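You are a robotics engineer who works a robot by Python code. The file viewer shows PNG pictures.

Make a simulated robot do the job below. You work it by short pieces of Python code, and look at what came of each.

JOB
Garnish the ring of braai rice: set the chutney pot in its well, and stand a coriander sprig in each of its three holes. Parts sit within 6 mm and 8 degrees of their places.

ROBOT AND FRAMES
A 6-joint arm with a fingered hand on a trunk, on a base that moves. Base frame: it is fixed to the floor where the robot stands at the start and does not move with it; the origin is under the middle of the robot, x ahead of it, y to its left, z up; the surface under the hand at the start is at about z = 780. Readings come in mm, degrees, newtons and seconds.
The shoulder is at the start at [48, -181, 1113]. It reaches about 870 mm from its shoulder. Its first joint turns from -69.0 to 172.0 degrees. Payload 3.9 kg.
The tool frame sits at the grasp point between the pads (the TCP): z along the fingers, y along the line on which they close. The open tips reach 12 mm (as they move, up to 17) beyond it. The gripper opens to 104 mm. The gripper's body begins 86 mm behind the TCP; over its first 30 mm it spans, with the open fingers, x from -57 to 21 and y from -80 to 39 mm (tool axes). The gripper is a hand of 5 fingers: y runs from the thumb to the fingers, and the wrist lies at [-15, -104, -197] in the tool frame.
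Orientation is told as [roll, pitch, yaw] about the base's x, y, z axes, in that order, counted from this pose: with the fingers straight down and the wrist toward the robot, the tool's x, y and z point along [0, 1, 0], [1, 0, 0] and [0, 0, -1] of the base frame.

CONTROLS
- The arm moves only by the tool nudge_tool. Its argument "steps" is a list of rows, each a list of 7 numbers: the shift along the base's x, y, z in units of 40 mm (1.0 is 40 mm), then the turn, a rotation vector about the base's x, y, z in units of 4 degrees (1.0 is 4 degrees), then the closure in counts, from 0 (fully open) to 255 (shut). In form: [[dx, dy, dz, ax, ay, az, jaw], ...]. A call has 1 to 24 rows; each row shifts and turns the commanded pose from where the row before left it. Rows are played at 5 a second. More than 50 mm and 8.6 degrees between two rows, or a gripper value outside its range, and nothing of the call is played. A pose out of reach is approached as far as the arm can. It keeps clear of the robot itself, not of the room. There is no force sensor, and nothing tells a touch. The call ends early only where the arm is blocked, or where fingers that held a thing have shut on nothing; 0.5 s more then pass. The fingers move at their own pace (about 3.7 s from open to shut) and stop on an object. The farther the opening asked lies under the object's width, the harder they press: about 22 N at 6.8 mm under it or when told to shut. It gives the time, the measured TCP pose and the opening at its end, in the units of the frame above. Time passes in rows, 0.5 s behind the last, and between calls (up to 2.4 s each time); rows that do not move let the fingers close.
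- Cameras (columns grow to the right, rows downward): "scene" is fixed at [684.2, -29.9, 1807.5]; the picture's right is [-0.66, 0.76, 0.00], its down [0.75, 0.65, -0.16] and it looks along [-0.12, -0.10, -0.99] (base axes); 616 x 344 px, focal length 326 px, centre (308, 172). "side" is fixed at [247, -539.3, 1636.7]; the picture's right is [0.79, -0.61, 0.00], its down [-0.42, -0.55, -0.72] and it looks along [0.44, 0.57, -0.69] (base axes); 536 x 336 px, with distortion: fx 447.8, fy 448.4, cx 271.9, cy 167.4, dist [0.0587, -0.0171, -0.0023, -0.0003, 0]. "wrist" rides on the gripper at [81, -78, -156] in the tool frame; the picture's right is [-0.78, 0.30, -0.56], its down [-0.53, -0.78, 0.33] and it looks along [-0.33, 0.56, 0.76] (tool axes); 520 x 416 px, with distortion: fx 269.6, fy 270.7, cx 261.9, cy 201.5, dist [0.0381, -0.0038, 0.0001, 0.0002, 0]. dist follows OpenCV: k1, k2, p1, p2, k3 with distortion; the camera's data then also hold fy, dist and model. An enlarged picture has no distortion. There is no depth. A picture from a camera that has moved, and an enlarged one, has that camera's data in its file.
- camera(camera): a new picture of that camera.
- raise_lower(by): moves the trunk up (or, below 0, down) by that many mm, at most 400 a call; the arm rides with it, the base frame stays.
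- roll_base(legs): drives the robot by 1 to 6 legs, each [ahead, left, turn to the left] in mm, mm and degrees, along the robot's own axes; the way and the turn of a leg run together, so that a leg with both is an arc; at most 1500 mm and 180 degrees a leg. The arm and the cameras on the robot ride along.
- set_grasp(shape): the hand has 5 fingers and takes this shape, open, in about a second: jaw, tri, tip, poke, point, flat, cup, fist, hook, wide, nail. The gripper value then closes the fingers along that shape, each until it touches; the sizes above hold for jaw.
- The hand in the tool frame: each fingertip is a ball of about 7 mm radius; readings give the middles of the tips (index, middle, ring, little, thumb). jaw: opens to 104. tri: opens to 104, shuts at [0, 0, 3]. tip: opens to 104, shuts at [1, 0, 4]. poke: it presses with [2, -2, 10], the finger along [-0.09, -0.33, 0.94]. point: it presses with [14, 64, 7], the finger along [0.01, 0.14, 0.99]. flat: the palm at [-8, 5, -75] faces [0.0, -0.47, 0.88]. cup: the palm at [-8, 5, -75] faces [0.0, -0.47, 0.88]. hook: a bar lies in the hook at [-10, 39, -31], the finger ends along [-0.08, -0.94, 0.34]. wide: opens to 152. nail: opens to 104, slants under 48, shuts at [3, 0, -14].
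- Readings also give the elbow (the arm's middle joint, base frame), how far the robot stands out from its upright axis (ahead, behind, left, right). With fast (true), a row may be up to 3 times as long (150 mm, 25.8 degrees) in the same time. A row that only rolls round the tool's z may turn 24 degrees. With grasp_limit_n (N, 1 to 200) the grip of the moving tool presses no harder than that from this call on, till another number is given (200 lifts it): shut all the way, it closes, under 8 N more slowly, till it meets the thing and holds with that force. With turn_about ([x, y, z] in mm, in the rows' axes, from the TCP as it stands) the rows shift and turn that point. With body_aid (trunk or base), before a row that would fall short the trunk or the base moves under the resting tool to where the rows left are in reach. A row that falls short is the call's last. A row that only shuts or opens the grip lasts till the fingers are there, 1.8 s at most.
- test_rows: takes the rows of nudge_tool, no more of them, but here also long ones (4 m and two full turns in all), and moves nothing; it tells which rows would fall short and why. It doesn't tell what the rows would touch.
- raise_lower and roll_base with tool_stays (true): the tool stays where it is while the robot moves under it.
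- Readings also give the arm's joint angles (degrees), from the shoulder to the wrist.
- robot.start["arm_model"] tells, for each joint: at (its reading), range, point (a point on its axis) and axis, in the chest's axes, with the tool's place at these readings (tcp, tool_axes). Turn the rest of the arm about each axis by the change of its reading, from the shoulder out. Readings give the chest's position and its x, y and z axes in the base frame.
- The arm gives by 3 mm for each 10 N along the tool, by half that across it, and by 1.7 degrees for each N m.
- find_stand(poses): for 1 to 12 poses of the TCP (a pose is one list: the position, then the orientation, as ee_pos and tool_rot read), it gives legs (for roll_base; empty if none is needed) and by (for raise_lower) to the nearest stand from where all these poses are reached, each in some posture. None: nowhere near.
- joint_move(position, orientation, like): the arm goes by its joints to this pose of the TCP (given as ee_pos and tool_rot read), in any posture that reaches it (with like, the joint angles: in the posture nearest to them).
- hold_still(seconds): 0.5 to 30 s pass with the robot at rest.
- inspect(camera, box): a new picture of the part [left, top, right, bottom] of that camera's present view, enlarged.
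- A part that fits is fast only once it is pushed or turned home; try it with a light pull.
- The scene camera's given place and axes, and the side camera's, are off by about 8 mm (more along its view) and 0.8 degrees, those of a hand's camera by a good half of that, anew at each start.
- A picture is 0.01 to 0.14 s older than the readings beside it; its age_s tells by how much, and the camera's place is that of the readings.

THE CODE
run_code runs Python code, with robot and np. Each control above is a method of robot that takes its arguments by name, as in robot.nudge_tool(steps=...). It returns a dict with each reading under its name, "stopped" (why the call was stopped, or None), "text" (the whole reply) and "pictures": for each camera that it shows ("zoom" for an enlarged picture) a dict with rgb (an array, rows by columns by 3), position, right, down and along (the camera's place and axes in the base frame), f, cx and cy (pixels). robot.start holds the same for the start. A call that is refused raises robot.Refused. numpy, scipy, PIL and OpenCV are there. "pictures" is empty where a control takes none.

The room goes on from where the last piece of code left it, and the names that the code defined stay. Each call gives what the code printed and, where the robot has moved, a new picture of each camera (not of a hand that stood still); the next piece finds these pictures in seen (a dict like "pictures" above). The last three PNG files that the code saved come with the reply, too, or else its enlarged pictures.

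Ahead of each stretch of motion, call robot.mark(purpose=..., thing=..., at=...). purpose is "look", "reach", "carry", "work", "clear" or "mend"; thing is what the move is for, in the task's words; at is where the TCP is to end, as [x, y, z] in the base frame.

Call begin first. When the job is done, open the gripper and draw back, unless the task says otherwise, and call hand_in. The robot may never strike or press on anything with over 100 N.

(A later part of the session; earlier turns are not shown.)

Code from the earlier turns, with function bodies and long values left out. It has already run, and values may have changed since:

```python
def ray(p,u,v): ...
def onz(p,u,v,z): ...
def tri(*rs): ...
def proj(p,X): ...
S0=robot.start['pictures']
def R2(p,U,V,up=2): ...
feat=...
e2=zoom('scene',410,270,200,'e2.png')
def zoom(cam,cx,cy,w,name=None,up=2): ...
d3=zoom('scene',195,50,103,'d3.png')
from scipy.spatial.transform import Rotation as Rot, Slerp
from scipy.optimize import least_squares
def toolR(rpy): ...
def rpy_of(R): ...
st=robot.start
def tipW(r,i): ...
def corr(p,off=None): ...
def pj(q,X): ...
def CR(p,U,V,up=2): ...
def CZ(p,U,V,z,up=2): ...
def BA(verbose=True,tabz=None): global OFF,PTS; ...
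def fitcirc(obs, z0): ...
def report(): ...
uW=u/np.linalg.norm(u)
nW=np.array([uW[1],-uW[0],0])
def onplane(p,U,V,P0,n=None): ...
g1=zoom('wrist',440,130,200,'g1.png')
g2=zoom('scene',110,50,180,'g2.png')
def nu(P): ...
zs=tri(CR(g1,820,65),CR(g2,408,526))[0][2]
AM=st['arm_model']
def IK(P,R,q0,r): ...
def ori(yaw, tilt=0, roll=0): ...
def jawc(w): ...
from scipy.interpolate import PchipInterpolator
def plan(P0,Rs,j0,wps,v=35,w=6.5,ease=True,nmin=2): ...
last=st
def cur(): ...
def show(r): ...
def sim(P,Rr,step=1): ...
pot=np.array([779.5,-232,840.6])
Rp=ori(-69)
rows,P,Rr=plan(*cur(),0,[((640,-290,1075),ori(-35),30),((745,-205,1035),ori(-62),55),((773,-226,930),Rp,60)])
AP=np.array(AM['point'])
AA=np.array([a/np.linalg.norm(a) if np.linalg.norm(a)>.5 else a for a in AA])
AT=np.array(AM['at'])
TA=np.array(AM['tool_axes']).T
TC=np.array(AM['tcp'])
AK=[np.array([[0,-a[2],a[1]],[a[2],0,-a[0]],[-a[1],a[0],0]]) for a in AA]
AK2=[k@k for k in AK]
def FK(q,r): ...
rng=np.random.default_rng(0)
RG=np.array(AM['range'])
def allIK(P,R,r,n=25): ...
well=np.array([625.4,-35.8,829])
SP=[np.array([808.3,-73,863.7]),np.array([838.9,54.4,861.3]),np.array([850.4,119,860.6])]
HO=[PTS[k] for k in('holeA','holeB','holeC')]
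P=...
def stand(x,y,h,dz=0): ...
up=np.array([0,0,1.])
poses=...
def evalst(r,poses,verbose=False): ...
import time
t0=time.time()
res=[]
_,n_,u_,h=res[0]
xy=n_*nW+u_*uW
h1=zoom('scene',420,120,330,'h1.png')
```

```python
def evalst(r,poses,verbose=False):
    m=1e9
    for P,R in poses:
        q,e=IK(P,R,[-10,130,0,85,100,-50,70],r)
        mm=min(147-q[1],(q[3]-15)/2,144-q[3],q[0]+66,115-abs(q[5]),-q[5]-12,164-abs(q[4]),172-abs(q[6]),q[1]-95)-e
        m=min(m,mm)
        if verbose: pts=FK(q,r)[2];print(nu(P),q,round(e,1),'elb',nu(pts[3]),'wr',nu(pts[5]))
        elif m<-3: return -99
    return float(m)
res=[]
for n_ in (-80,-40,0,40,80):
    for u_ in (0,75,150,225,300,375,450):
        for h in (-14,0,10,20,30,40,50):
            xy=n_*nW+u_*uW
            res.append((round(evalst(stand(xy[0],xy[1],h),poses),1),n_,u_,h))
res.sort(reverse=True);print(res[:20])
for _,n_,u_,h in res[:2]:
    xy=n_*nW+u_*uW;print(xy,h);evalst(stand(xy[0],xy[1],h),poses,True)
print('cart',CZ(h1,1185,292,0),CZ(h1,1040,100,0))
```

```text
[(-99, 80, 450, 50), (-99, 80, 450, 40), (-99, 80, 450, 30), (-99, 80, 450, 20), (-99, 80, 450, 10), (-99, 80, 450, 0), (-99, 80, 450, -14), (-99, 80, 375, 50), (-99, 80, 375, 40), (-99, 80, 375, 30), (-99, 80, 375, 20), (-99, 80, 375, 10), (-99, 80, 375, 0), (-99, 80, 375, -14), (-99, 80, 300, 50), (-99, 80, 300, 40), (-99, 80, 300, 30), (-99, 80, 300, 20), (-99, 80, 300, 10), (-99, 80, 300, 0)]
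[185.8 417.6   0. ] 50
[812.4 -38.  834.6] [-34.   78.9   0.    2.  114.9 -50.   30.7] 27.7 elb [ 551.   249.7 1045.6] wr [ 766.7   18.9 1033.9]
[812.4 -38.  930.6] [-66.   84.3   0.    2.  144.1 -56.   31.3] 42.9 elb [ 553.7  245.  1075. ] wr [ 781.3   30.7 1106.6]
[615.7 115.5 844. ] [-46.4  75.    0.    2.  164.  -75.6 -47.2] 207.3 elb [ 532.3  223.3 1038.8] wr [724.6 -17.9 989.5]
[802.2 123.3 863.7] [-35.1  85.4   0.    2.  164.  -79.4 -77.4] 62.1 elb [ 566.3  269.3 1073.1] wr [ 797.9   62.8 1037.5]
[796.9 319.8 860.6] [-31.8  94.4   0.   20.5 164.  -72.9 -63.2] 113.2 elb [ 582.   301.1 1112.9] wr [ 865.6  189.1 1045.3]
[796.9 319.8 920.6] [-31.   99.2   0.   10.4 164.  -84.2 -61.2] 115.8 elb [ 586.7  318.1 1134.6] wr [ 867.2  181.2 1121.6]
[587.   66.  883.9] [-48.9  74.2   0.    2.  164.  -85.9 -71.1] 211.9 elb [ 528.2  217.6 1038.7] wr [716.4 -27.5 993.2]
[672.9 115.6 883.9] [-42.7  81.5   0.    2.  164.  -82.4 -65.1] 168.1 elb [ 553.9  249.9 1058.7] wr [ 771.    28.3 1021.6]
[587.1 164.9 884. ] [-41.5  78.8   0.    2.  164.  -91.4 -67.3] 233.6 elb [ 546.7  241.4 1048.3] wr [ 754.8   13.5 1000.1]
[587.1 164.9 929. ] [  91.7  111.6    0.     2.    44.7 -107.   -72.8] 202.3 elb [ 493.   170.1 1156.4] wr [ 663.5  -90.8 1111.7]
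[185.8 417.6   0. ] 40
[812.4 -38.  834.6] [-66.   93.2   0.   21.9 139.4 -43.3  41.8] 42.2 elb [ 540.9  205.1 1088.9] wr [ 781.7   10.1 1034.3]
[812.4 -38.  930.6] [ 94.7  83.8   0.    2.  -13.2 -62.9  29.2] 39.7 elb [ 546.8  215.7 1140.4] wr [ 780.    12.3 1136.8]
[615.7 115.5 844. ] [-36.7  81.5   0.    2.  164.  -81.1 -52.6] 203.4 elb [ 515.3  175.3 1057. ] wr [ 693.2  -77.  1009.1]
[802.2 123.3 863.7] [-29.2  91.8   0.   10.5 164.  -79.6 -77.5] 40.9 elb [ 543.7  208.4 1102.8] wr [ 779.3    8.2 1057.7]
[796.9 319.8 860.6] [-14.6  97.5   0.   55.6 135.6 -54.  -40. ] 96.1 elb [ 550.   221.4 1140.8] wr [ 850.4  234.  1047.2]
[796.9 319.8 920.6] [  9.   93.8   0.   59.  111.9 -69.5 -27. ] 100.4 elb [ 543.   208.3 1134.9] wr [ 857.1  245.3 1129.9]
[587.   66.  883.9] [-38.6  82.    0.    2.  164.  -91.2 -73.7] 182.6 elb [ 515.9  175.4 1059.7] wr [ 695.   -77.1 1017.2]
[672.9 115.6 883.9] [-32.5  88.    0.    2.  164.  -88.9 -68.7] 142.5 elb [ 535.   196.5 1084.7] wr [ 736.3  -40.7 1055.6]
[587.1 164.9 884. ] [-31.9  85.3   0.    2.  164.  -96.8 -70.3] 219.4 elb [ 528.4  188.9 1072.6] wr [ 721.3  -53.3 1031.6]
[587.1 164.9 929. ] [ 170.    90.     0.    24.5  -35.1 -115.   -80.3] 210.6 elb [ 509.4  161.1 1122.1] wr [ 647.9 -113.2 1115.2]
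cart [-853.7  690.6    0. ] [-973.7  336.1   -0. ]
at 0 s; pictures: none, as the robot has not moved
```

```python
for q2 in (147,140,120,100,80,60,40,20,0,-20):
    L=[]
    for q4 in (20,40,60,80,100,120,140):
        w=FK([0,q2,0,q4,0,0,0],st)[2][5];L.append((int(np.hypot(w[0]-49,w[2]-1113)),int(w[1]-4)))
    print(q2,L)
def marg(q,e): return min(147-q[1],(q[3]-15)/2,144-q[3],q[0]+66,115-abs(q[5]),-q[5]-10,164-abs(q[4]),172-abs(q[6]),q[1]-100)-e
groups={'pot':[(pot+20*up,y) for y in(-69,)],'s3':[(SP[2]+20*up,y) for y in (-14,10,30,50,70,90)],'A':[(HO[0]+60*up,y) for y in (-60,-30,0,30,60)],
'well':[(well+30*up,y) for y in (-69,-40,0)],'s1':[(SP[0]+20*up,y) for y in (-50,-14,10,30,50)],'C':[(HO[2]+60*up,y) for y in (-60,-30,0,30,60)]}
def ev2(r,verbose=False):
    m=1e9;out=[]
    for k,L in groups.items():
        b=[]
        for P,y in L:
            q,e=IK(P,ori(y),[-15,135,0,90,100,-50,70],r);b.append((round(float(marg(q,e)),1),y))
            if verbose: print(k,y,q,round(e,1))
        out.append(max(b));m=min(m,max(b)[0])
        if m<-15 and not verbose: return -99,out
    return m,out
t0=time.time();res=[]
for n_ in (-40,20,80,140):
    for u_ in (0,100,200,300,400):
        for h in (0,10,20,30,40,50,60):
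            xy=n_*nW+u_*uW
            m,o=ev2(stand(xy[0],xy[1],h));res.append((m,n_,u_,h,o))
res.sort(reverse=True)
for a in res[:12]: print(a)
print(time.time()-t0)
```

```text
147 [(568, -475), (559, -451), (536, -411), (498, -359), (442, -302), (369, -246), (280, -198)]
140 [(529, -541), (525, -513), (510, -465), (480, -404), (432, -336), (364, -270), (279, -214)]
120 [(381, -697), (399, -659), (413, -595), (414, -513), (392, -421), (344, -333), (271, -257)]
100 [(199, -791), (258, -749), (314, -676), (349, -582), (352, -478), (321, -377), (260, -291)]
80 [(115, -813), (205, -770), (278, -697), (323, -603), (333, -499), (308, -399), (250, -313)]
60 [(280, -759), (311, -721), (342, -657), (357, -574), (348, -483), (311, -394), (247, -319)]
40 [(452, -635), (453, -607), (446, -560), (425, -498), (387, -431), (329, -365), (252, -309)]
20 [(577, -458), (563, -443), (534, -417), (489, -385), (428, -349), (352, -314), (263, -284)]
0 [(635, -247), (616, -247), (579, -247), (524, -247), (453, -247), (369, -247), (274, -247)]
-20 [(618, -29), (603, -44), (570, -70), (521, -102), (455, -138), (374, -173), (280, -203)]
(-99, 140, 400, 60, [(-109.6, -69)])
(-99, 140, 400, 50, [(-112.8, -69)])
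(-99, 140, 400, 40, [(-112.9, -69)])
(-99, 140, 400, 30, [(-113.8, -69)])
(-99, 140, 400, 20, [(-65.5, -69)])
(-99, 140, 400, 10, [(4.2, -69), (3.8, 10), (-115.4, -60)])
(-99, 140, 400, 0, [(13.4, -69), (-52.2, 10)])
(-99, 140, 300, 60, [(-149.7, -69)])
(-99, 140, 300, 50, [(-151.7, -69)])
(-99, 140, 300, 40, [(-155.6, -69)])
(-99, 140, 300, 30, [(-108.3, -69)])
(-99, 140, 300, 20, [(-43.0, -69)])
8.313256740570068
at 0 s; pictures: none, as the robot has not moved
```

```python
wT=np.linalg.solve(TA,AP[5]-TC);print(wT)
from scipy.spatial import cKDTree
G=np.array([[q1,q2,0,q4,0,0,0] for q1 in range(-60,50,8) for q2 in range(92,148,5) for q4 in range(10,145,8)],float)
I0={'chest axes':np.eye(3),'chest position':np.zeros(3)}
GT=cKDTree(np.array([FK(q,I0)[2][5] for q in G]))
def IK2(P,R,r):
    C=np.array(r['chest axes']).T;w=C.T@(P+R@wT-r['chest position'])
    d,i=GT.query(w)
    q=G[i].copy()
    if d>70: return q,d
    best=None
    for q5 in (-60,0,60,120):
        for q7 in (-120,-60,0,60,120):
            q[4:]=q5,-45,q7;e=-np.trace(FK(q,r)[1]@R.T)
            if best is None or e<best[0]: best=(e,q.copy())
    return IK(P,R,best[1],r)
def ev2(r,verbose=False):
    m=1e9;out=[]
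    for k,L in groups.items():
        b=[]
        for P,y in L:
            q,e=IK2(P,ori(y),r);b.append((round(float(marg(q,e)),1),y))
            if verbose: print(k,y,q,round(e,1),FK(q,r)[2][3])
        out.append(max(b));m=min(m,max(b)[0])
        if m<-15 and not verbose: return -99,out
    return m,out
t0=time.time();res=[]
for n_ in (20,60,100,140):
    for u_ in (-150,-75,0,75,150,225):
        for h in (20,28,36,44,52,60,68):
            xy=n_*nW+u_*uW
            m,o=ev2(stand(xy[0],xy[1],h));res.append((m,n_,u_,h,o))
res.sort(reverse=True)
for a in res[:12]: print(a)
print(time.time()-t0)
_,n_,u_,h,_=res[0];xy=n_*nW+u_*uW;ev2(stand(xy[0],xy[1],h),True)
```

```text
[ -15.  -104.5 -197.2]
(-14.0, 60, -75, 52, [(-14.0, -69), (-12.4, 30), (3.2, -60), (12.6, -40), (12.8, -14), (6.6, 0)])
(-14.8, 60, 0, 44, [(-1.5, -69), (-14.8, 30), (1.9, -60), (7.4, -40), (14.8, -14), (2.4, -30)])
(-99, 140, 225, 68, [(-297.8, -69)])
(-99, 140, 225, 60, [(-259.5, -69)])
(-99, 140, 225, 52, [(-216.7, -69)])
(-99, 140, 225, 44, [(-190.3, -69)])
(-99, 140, 225, 36, [(-137.8, -69)])
(-99, 140, 225, 28, [(-68.0, -69)])
(-99, 140, 225, 20, [(-2.4, -69), (-15.1, 30)])
(-99, 140, 150, 68, [(-277.6, -69)])
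(-99, 140, 150, 60, [(-238.1, -69)])
(-99, 140, 150, 52, [(-211.6, -69)])
4.6897523403167725
pot -69 [  -2.4   86.     0.    94.6   55.2 -101.7  125.3] 0.0 [ 492.1 -347.6 1084.3]
s3 -14 [-47.9 147.    0.   81.1  86.  -32.  113.5] 45.8 [ 510.8  -80.3 1242.5]
s3 10 [-49.6 147.    0.   76.7  91.1 -20.2  88.5] 14.4 [ 513.1  -77.4 1235.2]
s3 30 [-49.7 147.    0.   73.9 116.4 -10.5  47.5] 12.4 [ 513.2  -77.2 1234.7]
s3 50 [-58.6 137.4   0.   50.3  17.1  29.7 125.1] 0.0 [ 538.2 -116.1 1181.3]
s3 70 [-66.  137.8   0.   38.7  29.6  47.1 101.8] 6.0 [ 542.1 -108.8 1150.5]
s3 90 [-34.2 141.2   0.   82.1 164.  -21.1 -54.9] 135.1 [ 500.7 -137.  1282.9]
A -60 [-16.  127.6   0.  136.9  87.2 -82.8 168.8] 0.0 [ 491.  -238.8 1284.6]
A -30 [  -2.5   83.     0.   144.    49.6 -115.   129.4] 2.8 [ 488.8 -349.1 1067.4]
A 0 [   2.1   61.8    0.   144.    26.6 -115.    85.7] 37.8 [ 454.5 -333.4  954.3]
A 30 [-12.  92.   0. 130.   0.   0.   0.] 109.0 [ 496.9 -342.5 1113.3]
A 60 [-12.  92.   0. 114.   0.   0.   0.] 134.5 [ 496.9 -342.5 1113.3]
well -69 [-31.2 147.    0.  120.8 103.1 -63.7 167.8] 4.7 [ 481.4 -117.9 1308.1]
well -40 [-25.3 130.2   0.  131.4  71.8 -72.4 157. ] 0.0 [ 503.9 -207.2 1274. ]
well 0 [ -1.7  68.7   0.  135.4  30.3 -99.   88.4] 4.2 [ 464.8 -347.1  989. ]
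s1 -50 [-37.4 134.4   0.   89.7  92.3 -61.1 128.3] 0.0 [ 517.8 -162.8 1253.1]
s1 -14 [-22.4 112.8   0.  100.2  61.7 -56.2 103.4] 0.0 [ 513.1 -280.2 1207.7]
s1 10 [ -8.7  96.    0.  100.3  56.4 -53.8  69.9] 0.0 [ 499.7 -336.3 1137.1]
s1 30 [  3.7  85.5   0.   96.   64.8 -54.4  35.1] 4.4 [ 493.6 -345.4 1084.4]
s1 50 [  2.9  89.6   0.   90.1  87.9 -47.7   2.9] 0.5 [ 495.5 -344.6 1107.7]
C -60 [-24.6 147.    0.  126.6  97.  -61.4 164.9] 41.5 [ 466.7 -136.7 1329.8]
C -30 [-24.3 146.7   0.  132.1  77.3 -59.8 154.6] 0.0 [ 467.1 -138.9 1329.7]
C 0 [-17.1 117.3   0.  137.4  49.7 -70.3 125. ] 0.0 [ 504.9 -272.7 1237.2]
C 30 [  3.8  72.4   0.  136.2  40.7 -84.4  65.1] 5.7 [ 478.7 -340.9 1010.5]
C 60 [  4.3  81.4   0.  128.7  61.4 -63.9  34.4] 31.2 [ 490.7 -344.7 1061.3]
at 0 s; pictures: none, as the robot has not moved
```

```python
def margL(q,e): return min(q[1]+23,62-q[1],(q[3]-12)/1.5,144-q[3],115-abs(q[5]),-q[5]-10,164-abs(q[4]),172-abs(q[6]))-e
posesL=[('pot',pot-6*up,-69),('pot',pot+70*up,-69),('s3',SP[2],31),('s3',SP[2]+60*up,31),('well',well+15*up,-30),('well',well+85*up,-30),('s1',SP[0],31),('A',HO[0]+55*up,20),('A',HO[0]+100*up,20),('B',HO[1]+100*up,20),('C',HO[2]+100*up,20)]
def ev3(r,verbose=False):
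    m=1e9
    for k,P,y in posesL:
        q,e=IK(P,ori(y),[50,15,0,70,0,-70,30],r);m=min(m,margL(q,e))
        if verbose: pts=FK(q,r)[2];print(k,y,q,round(e,1),nu(pts[3]),nu(pts[5]))
        elif m<-5: return -99
    return round(float(m),1)
for dz in (0,100,200):
    res=[]
    for n_ in (0,50,100,150):
        for u_ in (0,100,200,300,400):
            for h in (-14,0,10,20,30):
                xy=n_*nW+u_*uW
                res.append((ev3(stand(xy[0],xy[1],h,dz)),n_,u_,h))
    res.sort(reverse=True);print(dz,res[:10])
    _,n_,u_,h=res[0];xy=n_*nW+u_*uW;ev3(stand(xy[0],xy[1],h,dz),True)
```

```text
0 [(-2.8, 0, 200, 10), (-3.9, 100, 400, -14), (-99, 150, 400, 30), (-99, 150, 400, 20), (-99, 150, 400, 10), (-99, 150, 400, 0), (-99, 150, 400, -14), (-99, 150, 300, 30), (-99, 150, 300, 20), (-99, 150, 300, 10)]
pot -69 [ 73.   20.2   0.   27.9 -24.3 -76.4  64. ] 0.0 [ 434.    63.3 1007.2] [ 740.4   39.2 1031.8]
pot -69 [ 78.2  20.7   0.   32.3 -24.8 -84.4  58.9] 0.0 [ 442.    64.1 1034.8] [ 740.4   39.2 1107.8]
s3 31 [ 88.2   1.7   0.   13.7  15.8 -59.6 -26.4] 2.0 [ 425.8  174.2 1084.4] [ 731.1  234.8 1057.6]
s3 31 [ 93.6   1.7   0.   13.6  15.  -64.9 -24.9] 0.2 [ 426.9  174.7 1115.7] [ 733.3  235.4 1117.8]
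well -30 [  34.2    6.2    0.   109.   -17.2 -104.5   29.9] 0.0 [290.   85.8 830. ] [ 511.2  130.1 1041.2]
well -30 [  43.6    6.4    0.   110.3  -18.  -114.4   25.5] 0.0 [330.8 102.2 862. ] [ 511.2  130.1 1111.2]
s1 31 [ 71.2  21.2   0.   47.   31.4 -80.7 -34.1] 0.0 [431.5  56.3 999.3] [ 738.7   39.  1060.9]
A 20 [ 18.   57.9   0.  125.2  54.7 -81.6  20.7] 0.0 [ 287.1 -183.   944.4] [ 508.6   -4.7 1081.2]
A 20 [ 24.8  60.4   0.  125.9  59.9 -86.6  22.5] 0.0 [ 304.5 -183.5  964.5] [ 508.6   -4.7 1126.2]
B 20 [  48.3   27.4    0.   102.5   34.5 -103.9   -0.6] 0.0 [374.8  -4.3 907.2] [ 594.5   45.  1126.1]
C 20 [  41.6   17.2    0.   121.3   25.9 -115.     4.8] 2.8 [340.7  40.3 865.1] [ 509.1   92.1 1124.2]
100 [(6.6, 50, 0, 30), (4.4, 50, 100, 20), (3.3, 100, 300, -14), (2.1, 100, 200, 0), (0.5, 100, 0, 30), (-1.7, 50, 300, 0), (-3.0, 50, 200, 0), (-4.2, 150, 300, -14), (-99, 150, 400, 30), (-99, 150, 400, 20)]
pot -69 [ 43.5  25.2   0.   59.6 -16.5 -93.5  82.9] 0.0 [453.4 -65.8 985.4] [ 740.4   39.2 1031.8]
pot -69 [  47.3   27.4    0.    67.1  -16.1 -103.4   77.4] 0.0 [ 469.3  -66.1 1003.3] [ 740.4   39.2 1107.8]
s3 31 [ 74.    5.2   0.   22.    6.7 -51.   -7.5] 0.0 [ 459.9   94.1 1104.4] [ 733.5  235.5 1057.8]
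s3 31 [ 72.4   5.5   0.   36.3   6.1 -63.7  -6. ] 0.0 [ 458.6   90.8 1095.9] [ 733.5  235.5 1117.8]
well -30 [ 22.   -2.5   0.  103.9 -34.1 -95.6  50. ] 0.0 [281.1 -15.8 898.8] [ 511.2  130.1 1041.2]
well -30 [  29.    -2.6    0.   109.2  -35.6 -105.9   43. ] 0.0 [307.8  10.6 914.3] [ 511.2  130.1 1111.2]
s1 31 [ 42.9  27.2   0.   74.1  29.  -73.6  -8.5] 0.0 [456.7 -76.8 987.4] [ 738.7   39.  1060.9]
A 20 [  4.1  30.9   0.  131.8  17.3 -89.1  28.2] 0.0 [ 338.3 -216.8  927.4] [ 508.6   -4.7 1081.2]
A 20 [  8.3  36.6   0.  136.1  23.3 -95.5  33.1] 0.0 [ 372.3 -222.5  947.3] [ 508.6   -4.7 1126.2]
B 20 [ 27.3  24.7   0.  113.9  17.6 -95.4  17.3] 0.0 [ 400.9 -113.   938.5] [ 594.5   45.  1126.1]
C 20 [  27.     0.8    0.   121.2   -5.4 -103.3    7. ] 0.0 [313.8 -10.8 909. ] [ 508.8   94.2 1126.2]
200 [(12.3, 100, 200, 10), (11.7, 100, 0, 30), (9.6, 100, 100, 20), (5.4, 150, 200, 10), (5.4, 100, 200, 0), (5.3, 100, 300, 0), (2.8, 150, 100, 20), (2.3, 150, 300, -14), (2.1, 150, 0, 30), (1.7, 150, 400, -14)]
pot -69 [ 39.4  18.2   0.   50.8 -20.3 -71.4  75.7] 0.0 [ 433.1   30.8 1059. ] [ 740.4   39.2 1031.8]
pot -69 [ 39.2  20.6   0.   65.1 -17.  -84.4  69.9] 0.0 [ 435.5   17.7 1062.4] [ 740.4   39.2 1107.8]
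s3 31 [ 49.1  -2.3   0.   52.9  11.8 -59.1 -22.9] 0.0 [ 432.2  158.2 1082.2] [ 733.5  235.5 1057.8]
s3 31 [ 49.4  -2.6   0.   63.4  10.6 -69.7 -20.5] 0.0 [ 432.9  160.  1083.6] [ 733.5  235.5 1117.8]
well -30 [  3.7  -2.6   0.  107.1 -26.  -73.6  40. ] 0.0 [216.3  64.3 980.9] [ 511.2  130.1 1041.2]
well -30 [  7.8  -3.3   0.  117.  -25.6 -86.2  33.8] 0.0 [236.3  77.5 982.1] [ 511.2  130.1 1111.2]
s1 31 [ 36.8  20.5   0.   70.4  35.9 -67.4 -29.9] 0.0 [ 425.6   14.  1054.7] [ 738.7   39.  1060.9]
A 20 [-13.1  37.5   0.  125.5  27.4 -61.4  12.3] 0.0 [ 238.8 -162.4 1057.3] [ 508.6   -4.7 1081.2]
A 20 [-15.1  48.7   0.  131.7  30.3 -61.6  23. ] 0.0 [ 266.1 -202.1 1100.4] [ 508.6   -4.7 1126.2]
B 20 [ 11.9  24.6   0.  115.2  26.8 -79.4   1.3] 0.0 [ 320.   -57.  1014.4] [ 594.5   45.  1126.1]
C 20 [  4.9   5.1   0.  128.1   9.9 -87.8  -5.1] 0.0 [240.8  26.5 982. ] [ 508.8   94.2 1126.2]
at 0 s; pictures: none, as the robot has not moved
```

```python
def tr(P,R):
    P0,Rs=cur();rv=np.degrees(Rot.from_matrix(R@Rs.T).as_rotvec())
    return robot.test_rows(steps=[[*map(float,(np.array(P)-P0)/40),*map(float,rv/4),0]])['text'].split('\n')[0]
Rt=ori(0)
for z in (1400,1450):
    for x in (350,400,450,500,550,600,650):
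        s=tr([x,-260,z],Rt);print(z,x,s[s.find('the last pose'):][:90],[len(allIK(np.array([x,-260,z]),Rt,stand(.9,4.1,0,dz),8)) for dz in (0,100,200)])
```

```text
1400 350 the last pose is in reach with the trunk moved by 200.0 mm; with body_aid the robot looks  [0, 0, 0]
1400 400 the last pose is in reach with the trunk moved by 200.0 mm; with body_aid the robot looks  [0, 0, 1]
1400 450 the last pose from here; it does with the base 0.0 mm ahead and 100.0 to the left and the  [0, 0, 0]
1400 500 the last pose is in reach with the trunk moved by -50.0 mm; with body_aid the robot looks  [0, 0, 0]
1400 550 the last pose from here; it does with the base -71.0 mm ahead and -71.0 to the left and th [0, 0, 0]
1400 600 the last pose is in reach with the trunk moved by 50.0 mm; with body_aid the robot looks f [0, 0, 0]
1400 650 the last pose is in reach with the trunk moved by 150.0 mm; with body_aid the robot looks  [0, 1, 1]
1450 350 the last pose from here; it does with the base 100.0 mm ahead and 0.0 to the left and the  [0, 0, 1]
1450 400 the last pose from here; it does with the base 0.0 mm ahead and 100.0 to the left and the  [0, 0, 0]
1450 450 the last pose from here; it does with the base 0.0 mm ahead and 100.0 to the left and the  [0, 0, 0]
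1450 500 the last pose from here; it does with the base 141.0 mm ahead and 141.0 to the left and th [0, 0, 0]
1450 550 the last pose is in reach with the trunk moved by 50.0 mm; with body_aid the robot looks f [0, 0, 0]
1450 600 the last pose is in reach with the trunk moved by 150.0 mm; with body_aid the robot looks  [0, 1, 0]
1450 650 the last pose is in reach with the trunk moved by 200.0 mm; with body_aid the robot looks  [0, 0, 1]
at 0 s; pictures: scene, wrist, side
```

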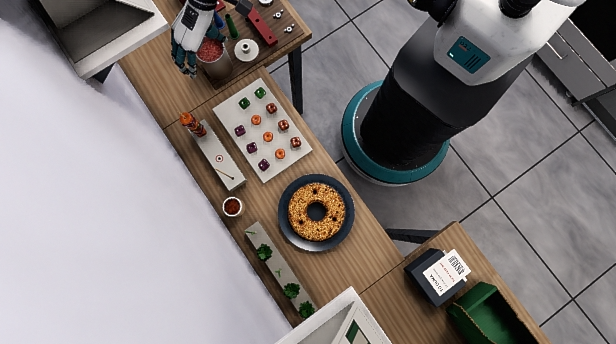

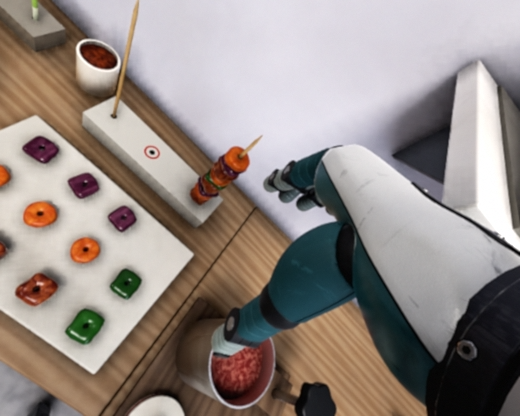

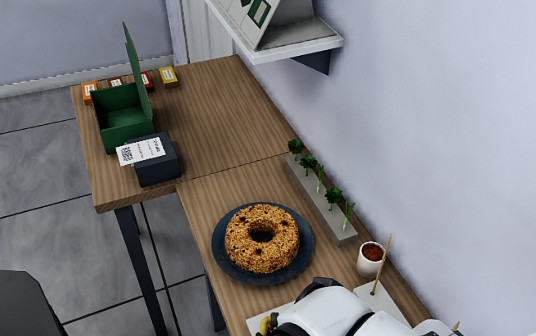

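```python
import re
def lvl(P,R):
    s=tr(P,R)
    if 'with the base' in s or 'lean' in s: return 999,s
    m=re.search(r'trunk moved by (-?[\d.]+)',s)
    if m: return float(m.group(1)),s
    return (0 if ('posture' in s and 'no posture' not in s) or 'fall short' not in s else 999),s
for q1 in (125,165):
    P,R,pts=FK([q1,0,0,6,0,-20,0],st);d=pts[5]-pts[1];d[1]=0;d/=np.linalg.norm(d)
    print(q1,P,d,lvl(P-20*d,R))
    for L in (0,100,150):
        lo,hi=-20,260
        for i in range(6):
            m=(lo+hi)/2
            if lvl(P+m*d,R)[0]<=L: lo=m
            else: hi=m
        print('  ',L,lo,L*d[2])
```

```text
125 [ 824.8 -228.9 1441.4] [0.9 0.  0.5] (0, 'would fall short: row 1 (row 1: joint 2 at its end (1 is at the shoulder); short by 383.0 mm and 48.0 degrees; another posture of the arm reaches the last pose; with body_aid the robot looks for a place from which the rows are in reach)')
   0 -2.5 0.0
   100 19.375 49.40522925783072
   150 28.125 74.10784388674608
165 [ 432.  -228.9 1863.2] [0.3 0.  0.9] (0, 'would fall short: row 1 (row 1: joint 2 at its end (1 is at the shoulder); short by 330.0 mm and 41.0 degrees; another posture of the arm reaches the last pose; with body_aid the robot looks for a place from which the rows are in reach)')
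   0 -2.5 0.0
   100 45.625 93.7325802603707
   150 89.375 140.59887039055604
at 0 s; pictures: scene, wrist, side
```

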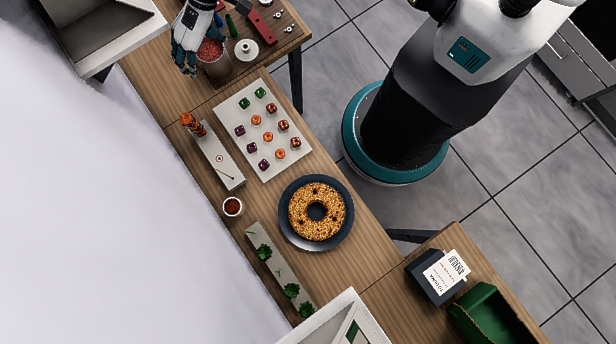

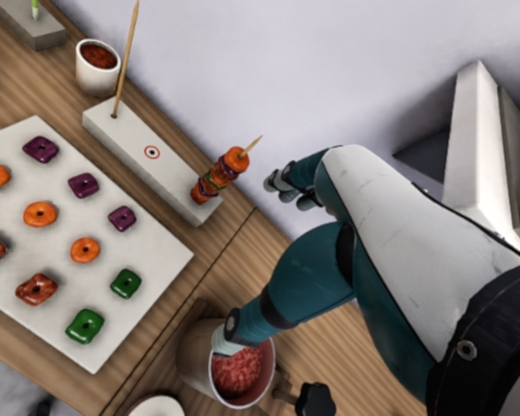

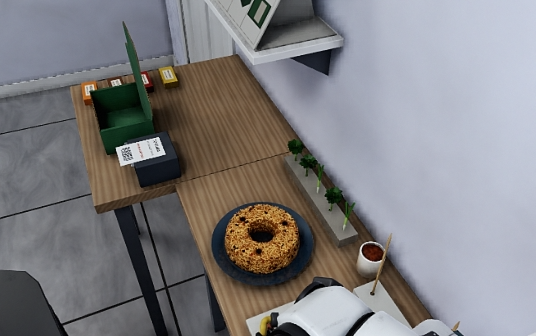

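```python
def stand(x,y,h,dz=0,k=0.3):
    Rz=Rot.from_euler('z',h,degrees=True).as_matrix()
    c=Rz@(np.array(st['chest position'])-[0.9+k*dz,4.1,0])+[x,y,dz]
    return {'chest position':c,'chest axes':(Rz@Rot.from_euler('y',-8.3*dz/234,degrees=True).as_matrix()@np.array(st['chest axes']).T).T}
for dz in (180,220):
  for k in (0.17,0.3,0.4):
    print(dz,k,[(n_,u_,h,ev3(stand(*(n_*nW+u_*uW)[:2],h,dz,k))) for n_,u_,h in [(135,130,20),(150,130,20),(135,180,15),(150,180,15),(140,220,10),(130,40,30),(140,90,25)]])
# spheres for the hand in tool frame
HS=np.array([[6,59,3,8],[-11,59,4,8],[-28,60,0,8],[-43,57,-19,8],[0,-60,2,8],[6,53,-12,9],[-11,62,-12,9],[-29,58,-16,9],[-46,48,-32,9],[6,45,-35,10],[-12,53,-40,10],[-31,47,-42,10],[-48,36,-48,10],[6,18,-75,14],[-12,24,-80,14],[-30,18,-80,14],[-44,8,-78,14],[0,-53,-17,10],[2,-48,-48,14],[0,-40,-80,22],[-17,-10,-105,36],[-15,-45,-122,34],[-15,-70,-152,38],[-15,-104,-197,48],[81,-78,-156,25],[45,-78,-158,20]],float)
def handW(P,R): return HS[:,:3]@R.T+P
def clear(P,R):
    W=handW(P,R);N=np.stack([W@nW,W@uW,W[:,2]],1);r=HS[:,3]
    def box(lo,hi): return float((np.linalg.norm(np.maximum(0,np.maximum(np.array(lo)-N,N-np.array(hi))),axis=1)-r).min().round())
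    return dict(wall=box([871,-2e3,0],[1e3,2e3,2e3]),shR=box([661,-900,1160],[900,-378,1400]),shL=box([662,273,1157],[900,900,1400]),sk1=box([763,-116,800],[772,-108,1015]),sk2=box([750,-305,800],[782,-272,1016]),on1=box([796,47,800],[812,71,909]),on2=box([796,180,800],[806,205,909]))
print(clear(*cur()))
sA=stand(.9,4.1,0,200)
qa,e=IK(*cur(),st['joint angles'],sA);print(qa,e)
xy=140*nW+130*uW;sB=stand(xy[0],xy[1],20,200);print(xy)
for Pb,Rb in [(np.array([690,-150,1060]),ori(-45,10)),(np.array([690,-150,1060]),ori(-45,0,-20))]:
    qb,e=IK(Pb,Rb,[40,20,0,80,-17,-90,60],sB);print(qb,e,Rb[:,2])
    for t in np.linspace(0,1,11):
        P,R,pts=FK(qa+(qb-qa)*t,sA);print(P,R[:,2],pts[3],clear(P,R))
```

```text
180 0.17 [(135, 130, 20, 5.5), (150, 130, 20, 3.4), (135, 180, 15, 2.7), (150, 180, 15, -1.2), (140, 220, 10, -99), (130, 40, 30, 6.7), (140, 90, 25, 4.3)]
180 0.3 [(135, 130, 20, 9.0), (150, 130, 20, 6.7), (135, 180, 15, 10.1), (150, 180, 15, 7.8), (140, 220, 10, 10.4), (130, 40, 30, 10.5), (140, 90, 25, 7.8)]
180 0.4 [(135, 130, 20, 11.9), (150, 130, 20, 9.5), (135, 180, 15, 12.9), (150, 180, 15, 10.4), (140, 220, 10, 14.5), (130, 40, 30, -99), (140, 90, 25, 10.7)]
220 0.17 [(135, 130, 20, 12.3), (150, 130, 20, 10.2), (135, 180, 15, 13.4), (150, 180, 15, 11.2), (140, 220, 10, 14.8), (130, 40, 30, 12.0), (140, 90, 25, 11.2)]
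220 0.3 [(135, 130, 20, 2.3), (150, 130, 20, 14.2), (135, 180, 15, 10.7), (150, 180, 15, 15.0), (140, 220, 10, 13.2), (130, 40, 30, -99), (140, 90, 25, 3.3)]
220 0.4 [(135, 130, 20, -99), (150, 130, 20, -99), (135, 180, 15, -99), (150, 180, 15, -1.0), (140, 220, 10, -99), (130, 40, 30, -99), (140, 90, 25, -99)]
{'wall': 172.0, 'shR': 9.0, 'shL': 543.0, 'sk1': 216.0, 'sk2': 76.0, 'on1': 405.0, 'on2': 526.0}
[-45.4 135.1   0.   91.4 114.7  -5.2  20.4] 6.0820695934782885
[167.1  92.6   0. ]
[  15.9   27.5    0.   120.9   -2.2 -111.2   65.9] 3.6353184079331345e-13 [ 0.1  0.1 -1. ]
[ 523.3 -477.4 1064.7] [ 0. -0. -1.] [ 180.1 -415.7 1457.1] {'wall': 175.0, 'shR': 12.0, 'shL': 540.0, 'sk1': 216.0, 'sk2': 78.0, 'on1': 405.0, 'on2': 526.0}
[ 474.6 -509.8 1054.8] [-0.1  0.  -1. ] [ 133.1 -455.3 1440.3] {'wall': 215.0, 'shR': 40.0, 'shL': 581.0, 'sk1': 272.0, 'sk2': 121.0, 'on1': 454.0, 'on2': 575.0}
[ 433.4 -529.2 1039.8] [-0.1  0.  -1. ] [  88.6 -485.4 1410.1] {'wall': 250.0, 'shR': 71.0, 'shL': 608.0, 'sk1': 315.0, 'sk2': 164.0, 'on1': 490.0, 'on2': 612.0}
[ 403.3 -537.5 1022.7] [-0.2  0.  -1. ] [  50.3 -504.8 1368.3] {'wall': 278.0, 'shR': 98.0, 'shL': 622.0, 'sk1': 345.0, 'sk2': 197.0, 'on1': 514.0, 'on2': 635.0}
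[ 385.8 -536.5 1006.8] [-0.2  0.  -1. ] [  21.4 -512.9 1317.5] {'wall': 296.0, 'shR': 119.0, 'shL': 621.0, 'sk1': 360.0, 'sk2': 215.0, 'on1': 524.0, 'on2': 645.0}
[ 380.3 -527.8  995.5] [-0.2  0.  -1. ] [   4.2 -509.3 1261.3] {'wall': 304.0, 'shR': 132.0, 'shL': 609.0, 'sk1': 362.0, 'sk2': 220.0, 'on1': 524.0, 'on2': 634.0}
[ 384.4 -512.6  991.7] [-0.1 -0.  -1. ] [  -0.1 -494.3 1203.9] {'wall': 306.0, 'shR': 138.0, 'shL': 587.0, 'sk1': 353.0, 'sk2': 215.0, 'on1': 515.0, 'on2': 612.0}
[ 394.  -492.1  997.2] [-0.1 -0.  -1. ] [   8.3 -468.2 1149.5] {'wall': 305.0, 'shR': 139.0, 'shL': 558.0, 'sk1': 339.0, 'sk2': 205.0, 'on1': 497.0, 'on2': 588.0}
[ 404.1 -466.9 1011.9] [-0.  0. -1.] [  28.3 -432.1 1102.1] {'wall': 304.0, 'shR': 141.0, 'shL': 528.0, 'sk1': 325.0, 'sk2': 197.0, 'on1': 481.0, 'on2': 568.0}
[ 410.2 -437.3 1033.8] [ 0.1  0.  -1. ] [  57.4 -387.2 1065.1] {'wall': 310.0, 'shR': 143.0, 'shL': 500.0, 'sk1': 313.0, 'sk2': 197.0, 'on1': 475.0, 'on2': 557.0}
[ 409.3 -402.7 1060. ] [ 0.2  0.1 -1. ] [  92.5 -335.1 1041.2] {'wall': 327.0, 'shR': 151.0, 'shL': 479.0, 'sk1': 310.0, 'sk2': 212.0, 'on1': 464.0, 'on2': 556.0}
[ 15.    9.1   0.  114.6 -41.1 -96.2  48. ] 1.2537074795137473e-13 [ 0.2 -0.2 -0.9]
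[ 523.3 -477.4 1064.7] [ 0. -0. -1.] [ 180.1 -415.7 1457.1] {'wall': 175.0, 'shR': 12.0, 'shL': 540.0, 'sk1': 216.0, 'sk2': 78.0, 'on1': 405.0, 'on2': 526.0}
[ 476.6 -521.4 1053.3] [-0. -0. -1.] [ 127.5 -461.2 1433.3] {'wall': 209.0, 'shR': 38.0, 'shL': 592.0, 'sk1': 277.0, 'sk2': 122.0, 'on1': 460.0, 'on2': 582.0}
[ 437.9 -550.4 1034. ] [-0.1 -0.1 -1. ] [  77.7 -493.3 1393.5] {'wall': 240.0, 'shR': 70.0, 'shL': 627.0, 'sk1': 324.0, 'sk2': 166.0, 'on1': 499.0, 'on2': 622.0}
[ 411.4 -565.5 1011.2] [-0.1 -0.1 -1. ] [  35.5 -510.4 1340.3] {'wall': 263.0, 'shR': 98.0, 'shL': 644.0, 'sk1': 354.0, 'sk2': 196.0, 'on1': 524.0, 'on2': 646.0}
[ 398.9 -568.1  990. ] [-0.1 -0.2 -1. ] [   5.2 -511.7 1277.9] {'wall': 275.0, 'shR': 120.0, 'shL': 644.0, 'sk1': 366.0, 'sk2': 210.0, 'on1': 532.0, 'on2': 655.0}
[ 398.8 -559.6  975.6] [-0.  -0.2 -1. ] [ -10.8 -497.1 1211.6] {'wall': 278.0, 'shR': 134.0, 'shL': 627.0, 'sk1': 362.0, 'sk2': 209.0, 'on1': 528.0, 'on2': 635.0}
[ 407.1 -542.   971.9] [ 0.  -0.3 -1. ] [ -11.5 -467.4 1147. ] {'wall': 277.0, 'shR': 140.0, 'shL': 596.0, 'sk1': 348.0, 'sk2': 197.0, 'on1': 507.0, 'on2': 603.0}
[ 417.7 -516.8  980.6] [ 0.1 -0.3 -0.9] [   2.1 -423.8 1089.8] {'wall': 275.0, 'shR': 141.0, 'shL': 555.0, 'sk1': 327.0, 'sk2': 184.0, 'on1': 473.0, 'on2': 565.0}
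[ 424.6 -485.1 1000.5] [ 0.1 -0.3 -0.9] [  27.4 -368.7 1045.2] {'wall': 279.0, 'shR': 133.0, 'shL': 509.0, 'sk1': 303.0, 'sk2': 177.0, 'on1': 444.0, 'on2': 531.0}
[ 422.6 -447.3 1028.4] [ 0.1 -0.3 -0.9] [  60.5 -304.5 1016.9] {'wall': 296.0, 'shR': 131.0, 'shL': 465.0, 'sk1': 293.0, 'sk2': 186.0, 'on1': 429.0, 'on2': 508.0}
[ 409.3 -402.7 1060. ] [ 0.1 -0.3 -0.9] [  96.3 -234.5 1007.3] {'wall': 329.0, 'shR': 150.0, 'shL': 430.0, 'sk1': 306.0, 'sk2': 218.0, 'on1': 434.0, 'on2': 503.0}
at 0 s; pictures: none, as the robot has not moved
```

```python
bx,by=(142*nW+175*uW)[:2];bh=16;print(bx,by)
Rz=Rot.from_euler('z',bh,degrees=True).as_matrix()
for Pb,Rb in [(np.array([440,-400,1020]),ori(-45,25)),(np.array([450,-400,1030]),ori(-55,30))]:
    qb,e=IK(Pb,Rb,[40,30,0,110,0,-100,60],st);print(qb,e,Rb[:,2],rpy_of(Rb));qa=np.array(st['joint angles'])
    for t in np.linspace(0,1,11):
        P,R,pts=FK(qa+(qb-qa)*t,st);print(P,R[:,2],pts[3],clear(P,R))
    for t in np.linspace(0,1,6):
        P,R,pts=FK(qb,stand(bx*t,by*t,bh*t));print(' roll',nu(P),nu(pts[3]),clear(P,R))
    q=qb
    for dz in (50,100,150,190):
        q,e=IK(P,R,q,stand(bx,by,bh,dz));print('  raise',q,round(e,1))
print('stuffer top',tri(CR(d3,795,330),ray(corr(dict(S0['wrist'],cam='wrist')),242,368)))
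print('leg',nu(CZ(e2,475,105,0)))
```

```text
179.8806918001365 135.76426548452693
[ 27.7  78.2   0.  133.6  58.4 -93.3  92.3] 43.15894220722886 [ 0.3  0.3 -0.9] [ 25.   0. -45.]
[ 525.6 -477.3 1068.8] [ 0. -0. -1.] [ 114.2 -436.5 1316.5] {'wall': 173.0, 'shR': 8.0, 'shL': 541.0, 'sk1': 215.0, 'sk2': 78.0, 'on1': 405.0, 'on2': 526.0}
[ 503.8 -473.2 1048.7] [-0.1  0.1 -1. ] [ 100.9 -454.5 1296. ] {'wall': 195.0, 'shR': 24.0, 'shL': 544.0, 'sk1': 224.0, 'sk2': 88.0, 'on1': 407.0, 'on2': 529.0}
[ 486.  -467.  1031.4] [-0.1  0.1 -1. ] [  89.8 -470.3 1273.2] {'wall': 214.0, 'shR': 41.0, 'shL': 543.0, 'sk1': 233.0, 'sk2': 101.0, 'on1': 409.0, 'on2': 531.0}
[ 472.3 -459.2 1017.1] [-0.1  0.1 -1. ] [  81.1 -483.8 1248.5] {'wall': 230.0, 'shR': 58.0, 'shL': 539.0, 'sk1': 240.0, 'sk2': 114.0, 'on1': 410.0, 'on2': 532.0}
[ 463.  -450.2 1006.1] [-0.2  0.2 -1. ] [  75.1 -494.8 1222.3] {'wall': 242.0, 'shR': 73.0, 'shL': 532.0, 'sk1': 245.0, 'sk2': 125.0, 'on1': 410.0, 'on2': 531.0}
[ 457.7 -440.2  998.7] [-0.1  0.2 -1. ] [  71.9 -503.3 1195.1] {'wall': 251.0, 'shR': 86.0, 'shL': 523.0, 'sk1': 246.0, 'sk2': 133.0, 'on1': 408.0, 'on2': 529.0}
[ 456.1 -429.4  995.4] [-0.1  0.2 -1. ] [  71.6 -509.2 1167.2] {'wall': 257.0, 'shR': 97.0, 'shL': 512.0, 'sk1': 244.0, 'sk2': 138.0, 'on1': 405.0, 'on2': 525.0}
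[ 457.4 -418.   996.4] [-0.1  0.2 -1. ] [  74.3 -512.4 1139.2] {'wall': 260.0, 'shR': 107.0, 'shL': 501.0, 'sk1': 240.0, 'sk2': 140.0, 'on1': 401.0, 'on2': 520.0}
[ 460.9 -406.2 1002.2] [ 0.   0.2 -1. ] [  79.9 -513.  1111.5] {'wall': 261.0, 'shR': 116.0, 'shL': 491.0, 'sk1': 235.0, 'sk2': 140.0, 'on1': 397.0, 'on2': 515.0}
[ 465.4 -394.4 1013. ] [ 0.1  0.2 -1. ] [  88.4 -510.9 1084.6] {'wall': 261.0, 'shR': 126.0, 'shL': 482.0, 'sk1': 230.0, 'sk2': 140.0, 'on1': 394.0, 'on2': 511.0}
[ 469.4 -382.8 1028.5] [ 0.2  0.3 -0.9] [  99.6 -506.1 1058.9] {'wall': 262.0, 'shR': 134.0, 'shL': 477.0, 'sk1': 227.0, 'sk2': 142.0, 'on1': 395.0, 'on2': 509.0}
 roll [ 547.8 -263.  1028.5] [ 218.4 -471.6 1058.9] {'wall': 262.0, 'shR': 132.0, 'shL': 481.0, 'sk1': 230.0, 'sk2': 142.0, 'on1': 398.0, 'on2': 513.0}
 roll [ 590.  -197.  1028.5] [ 272.8 -423.6 1058.9] {'wall': 219.0, 'shR': 142.0, 'shL': 409.0, 'sk1': 150.0, 'sk2': 110.0, 'on1': 321.0, 'on2': 436.0}
 roll [ 630.5 -130.3 1028.5] [ 326.4 -374.3 1058.9] {'wall': 177.0, 'shR': 181.0, 'shL': 338.0, 'sk1': 77.0, 'sk2': 109.0, 'on1': 247.0, 'on2': 360.0}
 roll [ 669.2  -63.  1028.5] [ 379.2 -323.5 1058.9] {'wall': 137.0, 'shR': 237.0, 'shL': 267.0, 'sk1': 38.0, 'sk2': 143.0, 'on1': 179.0, 'on2': 286.0}
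 roll [ 706.     4.9 1028.5] [ 431.1 -271.5 1058.9] {'wall': 99.0, 'shR': 300.0, 'shL': 199.0, 'sk1': 47.0, 'sk2': 202.0, 'on1': 126.0, 'on2': 217.0}
 roll [ 741.1   73.1 1028.5] [ 481.9 -218.1 1058.9] {'wall': 64.0, 'shR': 354.0, 'shL': 133.0, 'sk1': 109.0, 'sk2': 268.0, 'on1': 102.0, 'on2': 158.0}
  raise [ 23.6  62.6   0.  131.5  44.6 -98.4  84.5] 0.0
  raise [ 19.2  50.3   0.  127.5  32.5 -98.   76.2] 0.0
  raise [ 15.2  40.9   0.  122.   23.1 -93.7  69.3] 0.0
  raise [ 12.4  34.9   0.  116.7  17.4 -88.5  65. ] 0.0
[ 27.9  74.5   0.  136.1  51.  -98.  103. ] 34.28523895537236 [ 0.4  0.3 -0.9] [ 30.   0. -55.]
[ 525.6 -477.3 1068.8] [ 0. -0. -1.] [ 114.2 -436.5 1316.5] {'wall': 173.0, 'shR': 8.0, 'shL': 541.0, 'sk1': 215.0, 'sk2': 78.0, 'on1': 405.0, 'on2': 526.0}
[ 502.2 -473.5 1046.1] [-0.1  0.1 -1. ] [ 100.7 -455.7 1294.3] {'wall': 197.0, 'shR': 25.0, 'shL': 544.0, 'sk1': 225.0, 'sk2': 89.0, 'on1': 408.0, 'on2': 530.0}
[ 483.4 -467.5 1026.8] [-0.1  0.1 -1. ] [  89.4 -472.4 1269.6] {'wall': 217.0, 'shR': 44.0, 'shL': 542.0, 'sk1': 236.0, 'sk2': 103.0, 'on1': 411.0, 'on2': 533.0}
[ 469.6 -459.9 1011.2] [-0.2  0.2 -1. ] [  80.9 -486.3 1242.7] {'wall': 233.0, 'shR': 62.0, 'shL': 537.0, 'sk1': 244.0, 'sk2': 118.0, 'on1': 413.0, 'on2': 534.0}
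[ 460.8 -450.9  999.5] [-0.2  0.2 -1. ] [  75.2 -497.5 1214.3] {'wall': 245.0, 'shR': 78.0, 'shL': 529.0, 'sk1': 249.0, 'sk2': 129.0, 'on1': 413.0, 'on2': 534.0}
[ 456.6 -440.9  992.2] [-0.1  0.2 -1. ] [  72.6 -505.7 1184.8] {'wall': 253.0, 'shR': 92.0, 'shL': 519.0, 'sk1': 250.0, 'sk2': 136.0, 'on1': 412.0, 'on2': 533.0}
[ 456.6 -430.1  989.8] [-0.1  0.2 -1. ] [  73.2 -510.9 1154.8] {'wall': 258.0, 'shR': 102.0, 'shL': 508.0, 'sk1': 249.0, 'sk2': 139.0, 'on1': 409.0, 'on2': 529.0}
[ 459.6 -418.7  992.8] [-0.   0.2 -1. ] [  77.  -513.1 1124.7] {'wall': 260.0, 'shR': 112.0, 'shL': 497.0, 'sk1': 245.0, 'sk2': 139.0, 'on1': 406.0, 'on2': 525.0}
[ 464.4 -407.  1001.6] [ 0.1  0.2 -1. ] [  84.  -512.1 1095.1] {'wall': 260.0, 'shR': 121.0, 'shL': 488.0, 'sk1': 240.0, 'sk2': 139.0, 'on1': 403.0, 'on2': 521.0}
[ 469.3 -395.5 1016.2] [ 0.2  0.2 -0.9] [  94.  -508.1 1066.6] {'wall': 260.0, 'shR': 132.0, 'shL': 482.0, 'sk1': 236.0, 'sk2': 139.0, 'on1': 403.0, 'on2': 513.0}
[ 472.6 -384.8 1036.2] [ 0.4  0.2 -0.9] [ 106.7 -501.1 1039.7] {'wall': 264.0, 'shR': 134.0, 'shL': 481.0, 'sk1': 236.0, 'sk2': 144.0, 'on1': 403.0, 'on2': 499.0}
 roll [ 551.3 -264.2 1036.2] [ 224.1 -465.  1039.7] {'wall': 264.0, 'shR': 132.0, 'shL': 485.0, 'sk1': 239.0, 'sk2': 144.0, 'on1': 406.0, 'on2': 503.0}
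 roll [ 593.6 -198.  1036.2] [ 278.1 -416.8 1039.7] {'wall': 220.0, 'shR': 148.0, 'shL': 413.0, 'sk1': 159.0, 'sk2': 108.0, 'on1': 333.0, 'on2': 430.0}
 roll [ 634.1 -131.1 1036.2] [ 331.3 -367.1 1039.7] {'wall': 178.0, 'shR': 182.0, 'shL': 342.0, 'sk1': 84.0, 'sk2': 111.0, 'on1': 260.0, 'on2': 359.0}
 roll [ 672.8  -63.6 1036.2] [ 383.7 -316.1 1039.7] {'wall': 137.0, 'shR': 236.0, 'shL': 272.0, 'sk1': 38.0, 'sk2': 142.0, 'on1': 192.0, 'on2': 291.0}
 roll [ 709.7    4.5 1036.2] [ 435.2 -263.8 1039.7] {'wall': 99.0, 'shR': 300.0, 'shL': 203.0, 'sk1': 47.0, 'sk2': 199.0, 'on1': 139.0, 'on2': 228.0}
 roll [ 744.7   73.  1036.2] [ 485.6 -210.2 1039.7] {'wall': 63.0, 'shR': 363.0, 'shL': 138.0, 'sk1': 104.0, 'sk2': 264.0, 'on1': 109.0, 'on2': 172.0}
  raise [  23.7   58.1    0.   133.5   36.  -102.3   93.2] 0.0
  raise [ 18.7  46.6   0.  129.2  24.1 -99.8  85. ] 0.0
  raise [ 14.2  37.9   0.  123.5  15.2 -93.7  78.9] 0.0
  raise [ 11.2  32.3   0.  118.1  10.  -87.7  75.4] 0.0
stuffer top (array([ 466.7, -603.1,  882. ]), [0.3, 0.3])
leg [323.8 409.6   0. ]
at 0 s; pictures: none, as the robot has not moved
```

```python
def jac(q,r):
    p,R,_=FK(q,r);J=[]
    for i in (0,1,3,4,5,6):
        q2=np.array(q,float);q2[i]+=.01;p2,R2_,_=FK(q2,r);J.append(np.r_[(p2-p)/300,Rot.from_matrix(R2_@R.T).as_rotvec()]/np.radians(.01))
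    return np.array(J).T
for qb in [np.array([46,45,0,119,30,-104,72.]),np.array([48,45,0,118,28,-102,76.])]:
    for t in np.linspace(0,1,9):
        q=qa+(qb-qa)*t;P,R,pts=FK(q,st);print(P,R[:,2],pts[3],round(np.linalg.det(jac(q,st)),2),min(clear(P,R).values()))
    print(rpy_of(R))
    for t in np.linspace(0,1,6):
        P,R,pts=FK(qb,stand(bx*t,by*t,bh*t));print(' roll',nu(P),nu(pts[3]),clear(P,R))
    q=qb
    for dz in (50,100,150,190):
        q,e=IK(P,R,q,stand(bx,by,bh,dz));print('  raise',q,round(e,1))
```

```text
[ 525.6 -477.3 1068.8] [ 0. -0. -1.] [ 114.2 -436.5 1316.5] 0.36 8.0
[ 500.3 -494.6 1047.9] [-0.   0.1 -1. ] [  89.5 -471.1 1271.9] 0.33 23.0
[ 486.3 -502.7 1027.1] [-0.   0.1 -1. ] [  74.8 -495.8 1219.4] 0.25 39.0
[ 483.9 -502.3 1009.9] [-0.   0.1 -1. ] [  72.  -509.9 1162.6] 0.14 52.0
[ 491.3 -494.5  999.7] [ 0.   0.1 -1. ] [  81.5 -512.8 1105.5] 0.01 59.0
[ 505.7 -480.1  999.1] [ 0.1  0.2 -1. ] [ 102.7 -504.4 1051.9] -0.13 59.0
[ 523.  -460.2 1009.1] [ 0.2  0.2 -1. ] [ 134.  -485.  1005.7] -0.24 57.0
[ 538.6 -436.  1029.4] [ 0.3  0.2 -0.9] [ 172.8 -455.2  969.7] -0.32 60.0
[ 548.7 -408.7 1057.7] [ 0.5  0.3 -0.8] [ 215.7 -416.2  946. ] -0.38 72.0
[ 31.6  -4.8 -52. ]
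 roll [ 630.9 -269.1 1057.7] [ 309.5 -356.4  946. ] {'wall': 182.0, 'shR': 69.0, 'shL': 483.0, 'sk1': 199.0, 'sk2': 75.0, 'on1': 369.0, 'on2': 476.0}
 roll [ 673.3 -198.5 1057.7] [ 357.3 -303.5  946. ] {'wall': 138.0, 'shR': 104.0, 'shL': 410.0, 'sk1': 118.0, 'sk2': 47.0, 'on1': 298.0, 'on2': 401.0}
 roll [ 713.8 -127.1 1057.7] [ 404.1 -249.6  946. ] {'wall': 96.0, 'shR': 166.0, 'shL': 339.0, 'sk1': 52.0, 'sk2': 78.0, 'on1': 233.0, 'on2': 329.0}
 roll [ 752.1  -55.1 1057.7] [ 449.8 -194.8  946. ] {'wall': 56.0, 'shR': 235.0, 'shL': 270.0, 'sk1': 32.0, 'sk2': 144.0, 'on1': 178.0, 'on2': 260.0}
 roll [ 788.4   17.4 1057.7] [ 494.4 -138.9  946. ] {'wall': 19.0, 'shR': 294.0, 'shL': 203.0, 'sk1': 72.0, 'sk2': 213.0, 'on1': 147.0, 'on2': 198.0}
 roll [ 822.6   90.2 1057.7] [537.8 -82.2 946. ] {'wall': -9.0, 'shR': 357.0, 'shL': 135.0, 'sk1': 139.0, 'sk2': 287.0, 'on1': 143.0, 'on2': 151.0}
  raise [ 37.   42.9   0.  117.4  25.7 -96.3  71.8] 0.0
  raise [ 30.   38.9   0.  113.9  20.6 -89.   70.2] 0.0
  raise [ 24.8  34.3   0.  108.8  15.8 -81.5  67.9] 0.0
  raise [ 21.7  30.7   0.  103.7  12.4 -75.2  66.2] 0.0
[ 525.6 -477.3 1068.8] [ 0. -0. -1.] [ 114.2 -436.5 1316.5] 0.36 8.0
[ 501.8 -495.7 1051.1] [-0.   0.1 -1. ] [  88.8 -471.1 1272.1] 0.33 22.0
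[ 489.6 -504.9 1033.1] [-0.   0.1 -1. ] [  73.9 -495.8 1219.6] 0.26 36.0
[ 488.9 -505.7 1018.6] [ 0.   0.1 -1. ] [  71.4 -509.9 1162.9] 0.14 46.0
[ 497.9 -498.9 1011.2] [ 0.1  0.2 -1. ] [  81.6 -512.8 1106. ] 0.01 50.0
[ 513.7 -485.4 1013.4] [ 0.1  0.2 -1. ] [ 104.  -504.4 1053.1] -0.12 49.0
[ 531.9 -466.4 1026.7] [ 0.3  0.2 -0.9] [ 136.8 -485.  1007.9] -0.24 45.0
[ 547.9 -443.2 1050.3] [ 0.4  0.2 -0.9] [ 177.1 -455.2  973.5] -0.33 48.0
[ 557.5 -416.9 1082. ] [ 0.5  0.3 -0.8] [ 221.5 -416.2  952. ] -0.39 58.0
[ 37.   -5.7 -56.3]
 roll [ 641.5 -275.  1082. ] [ 315.1 -355.   952. ] {'wall': 174.0, 'shR': 55.0, 'shL': 493.0, 'sk1': 203.0, 'sk2': 86.0, 'on1': 373.0, 'on2': 480.0}
 roll [ 684.2 -203.7 1082. ] [ 362.8 -301.9  952. ] {'wall': 129.0, 'shR': 96.0, 'shL': 420.0, 'sk1': 136.0, 'sk2': 57.0, 'on1': 304.0, 'on2': 406.0}
 roll [ 724.9 -131.8 1082. ] [ 409.5 -247.7  952. ] {'wall': 87.0, 'shR': 158.0, 'shL': 349.0, 'sk1': 76.0, 'sk2': 84.0, 'on1': 241.0, 'on2': 335.0}
 roll [ 763.5  -59.1 1082. ] [ 455.1 -192.5  952. ] {'wall': 47.0, 'shR': 228.0, 'shL': 280.0, 'sk1': 56.0, 'sk2': 147.0, 'on1': 190.0, 'on2': 269.0}
 roll [ 800.1   14.  1082. ] [ 499.5 -136.4  952. ] {'wall': 9.0, 'shR': 290.0, 'shL': 213.0, 'sk1': 86.0, 'sk2': 215.0, 'on1': 164.0, 'on2': 211.0}
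 roll [ 834.4   87.5 1082. ] [542.7 -79.4 952. ] {'wall': -9.0, 'shR': 353.0, 'shL': 145.0, 'sk1': 147.0, 'sk2': 289.0, 'on1': 164.0, 'on2': 170.0}
  raise [ 38.5  43.5   0.  116.8  24.3 -94.1  76.7] 0.0
  raise [ 31.2  40.    0.  113.7  19.5 -86.7  75.7] 0.0
  raise [ 25.7  35.5   0.  109.   14.7 -79.3  73.9] 0.0
  raise [ 22.4  31.9   0.  104.1  11.3 -73.   72.4] 0.0
at 0 s; pictures: none, as the robot has not moved
```

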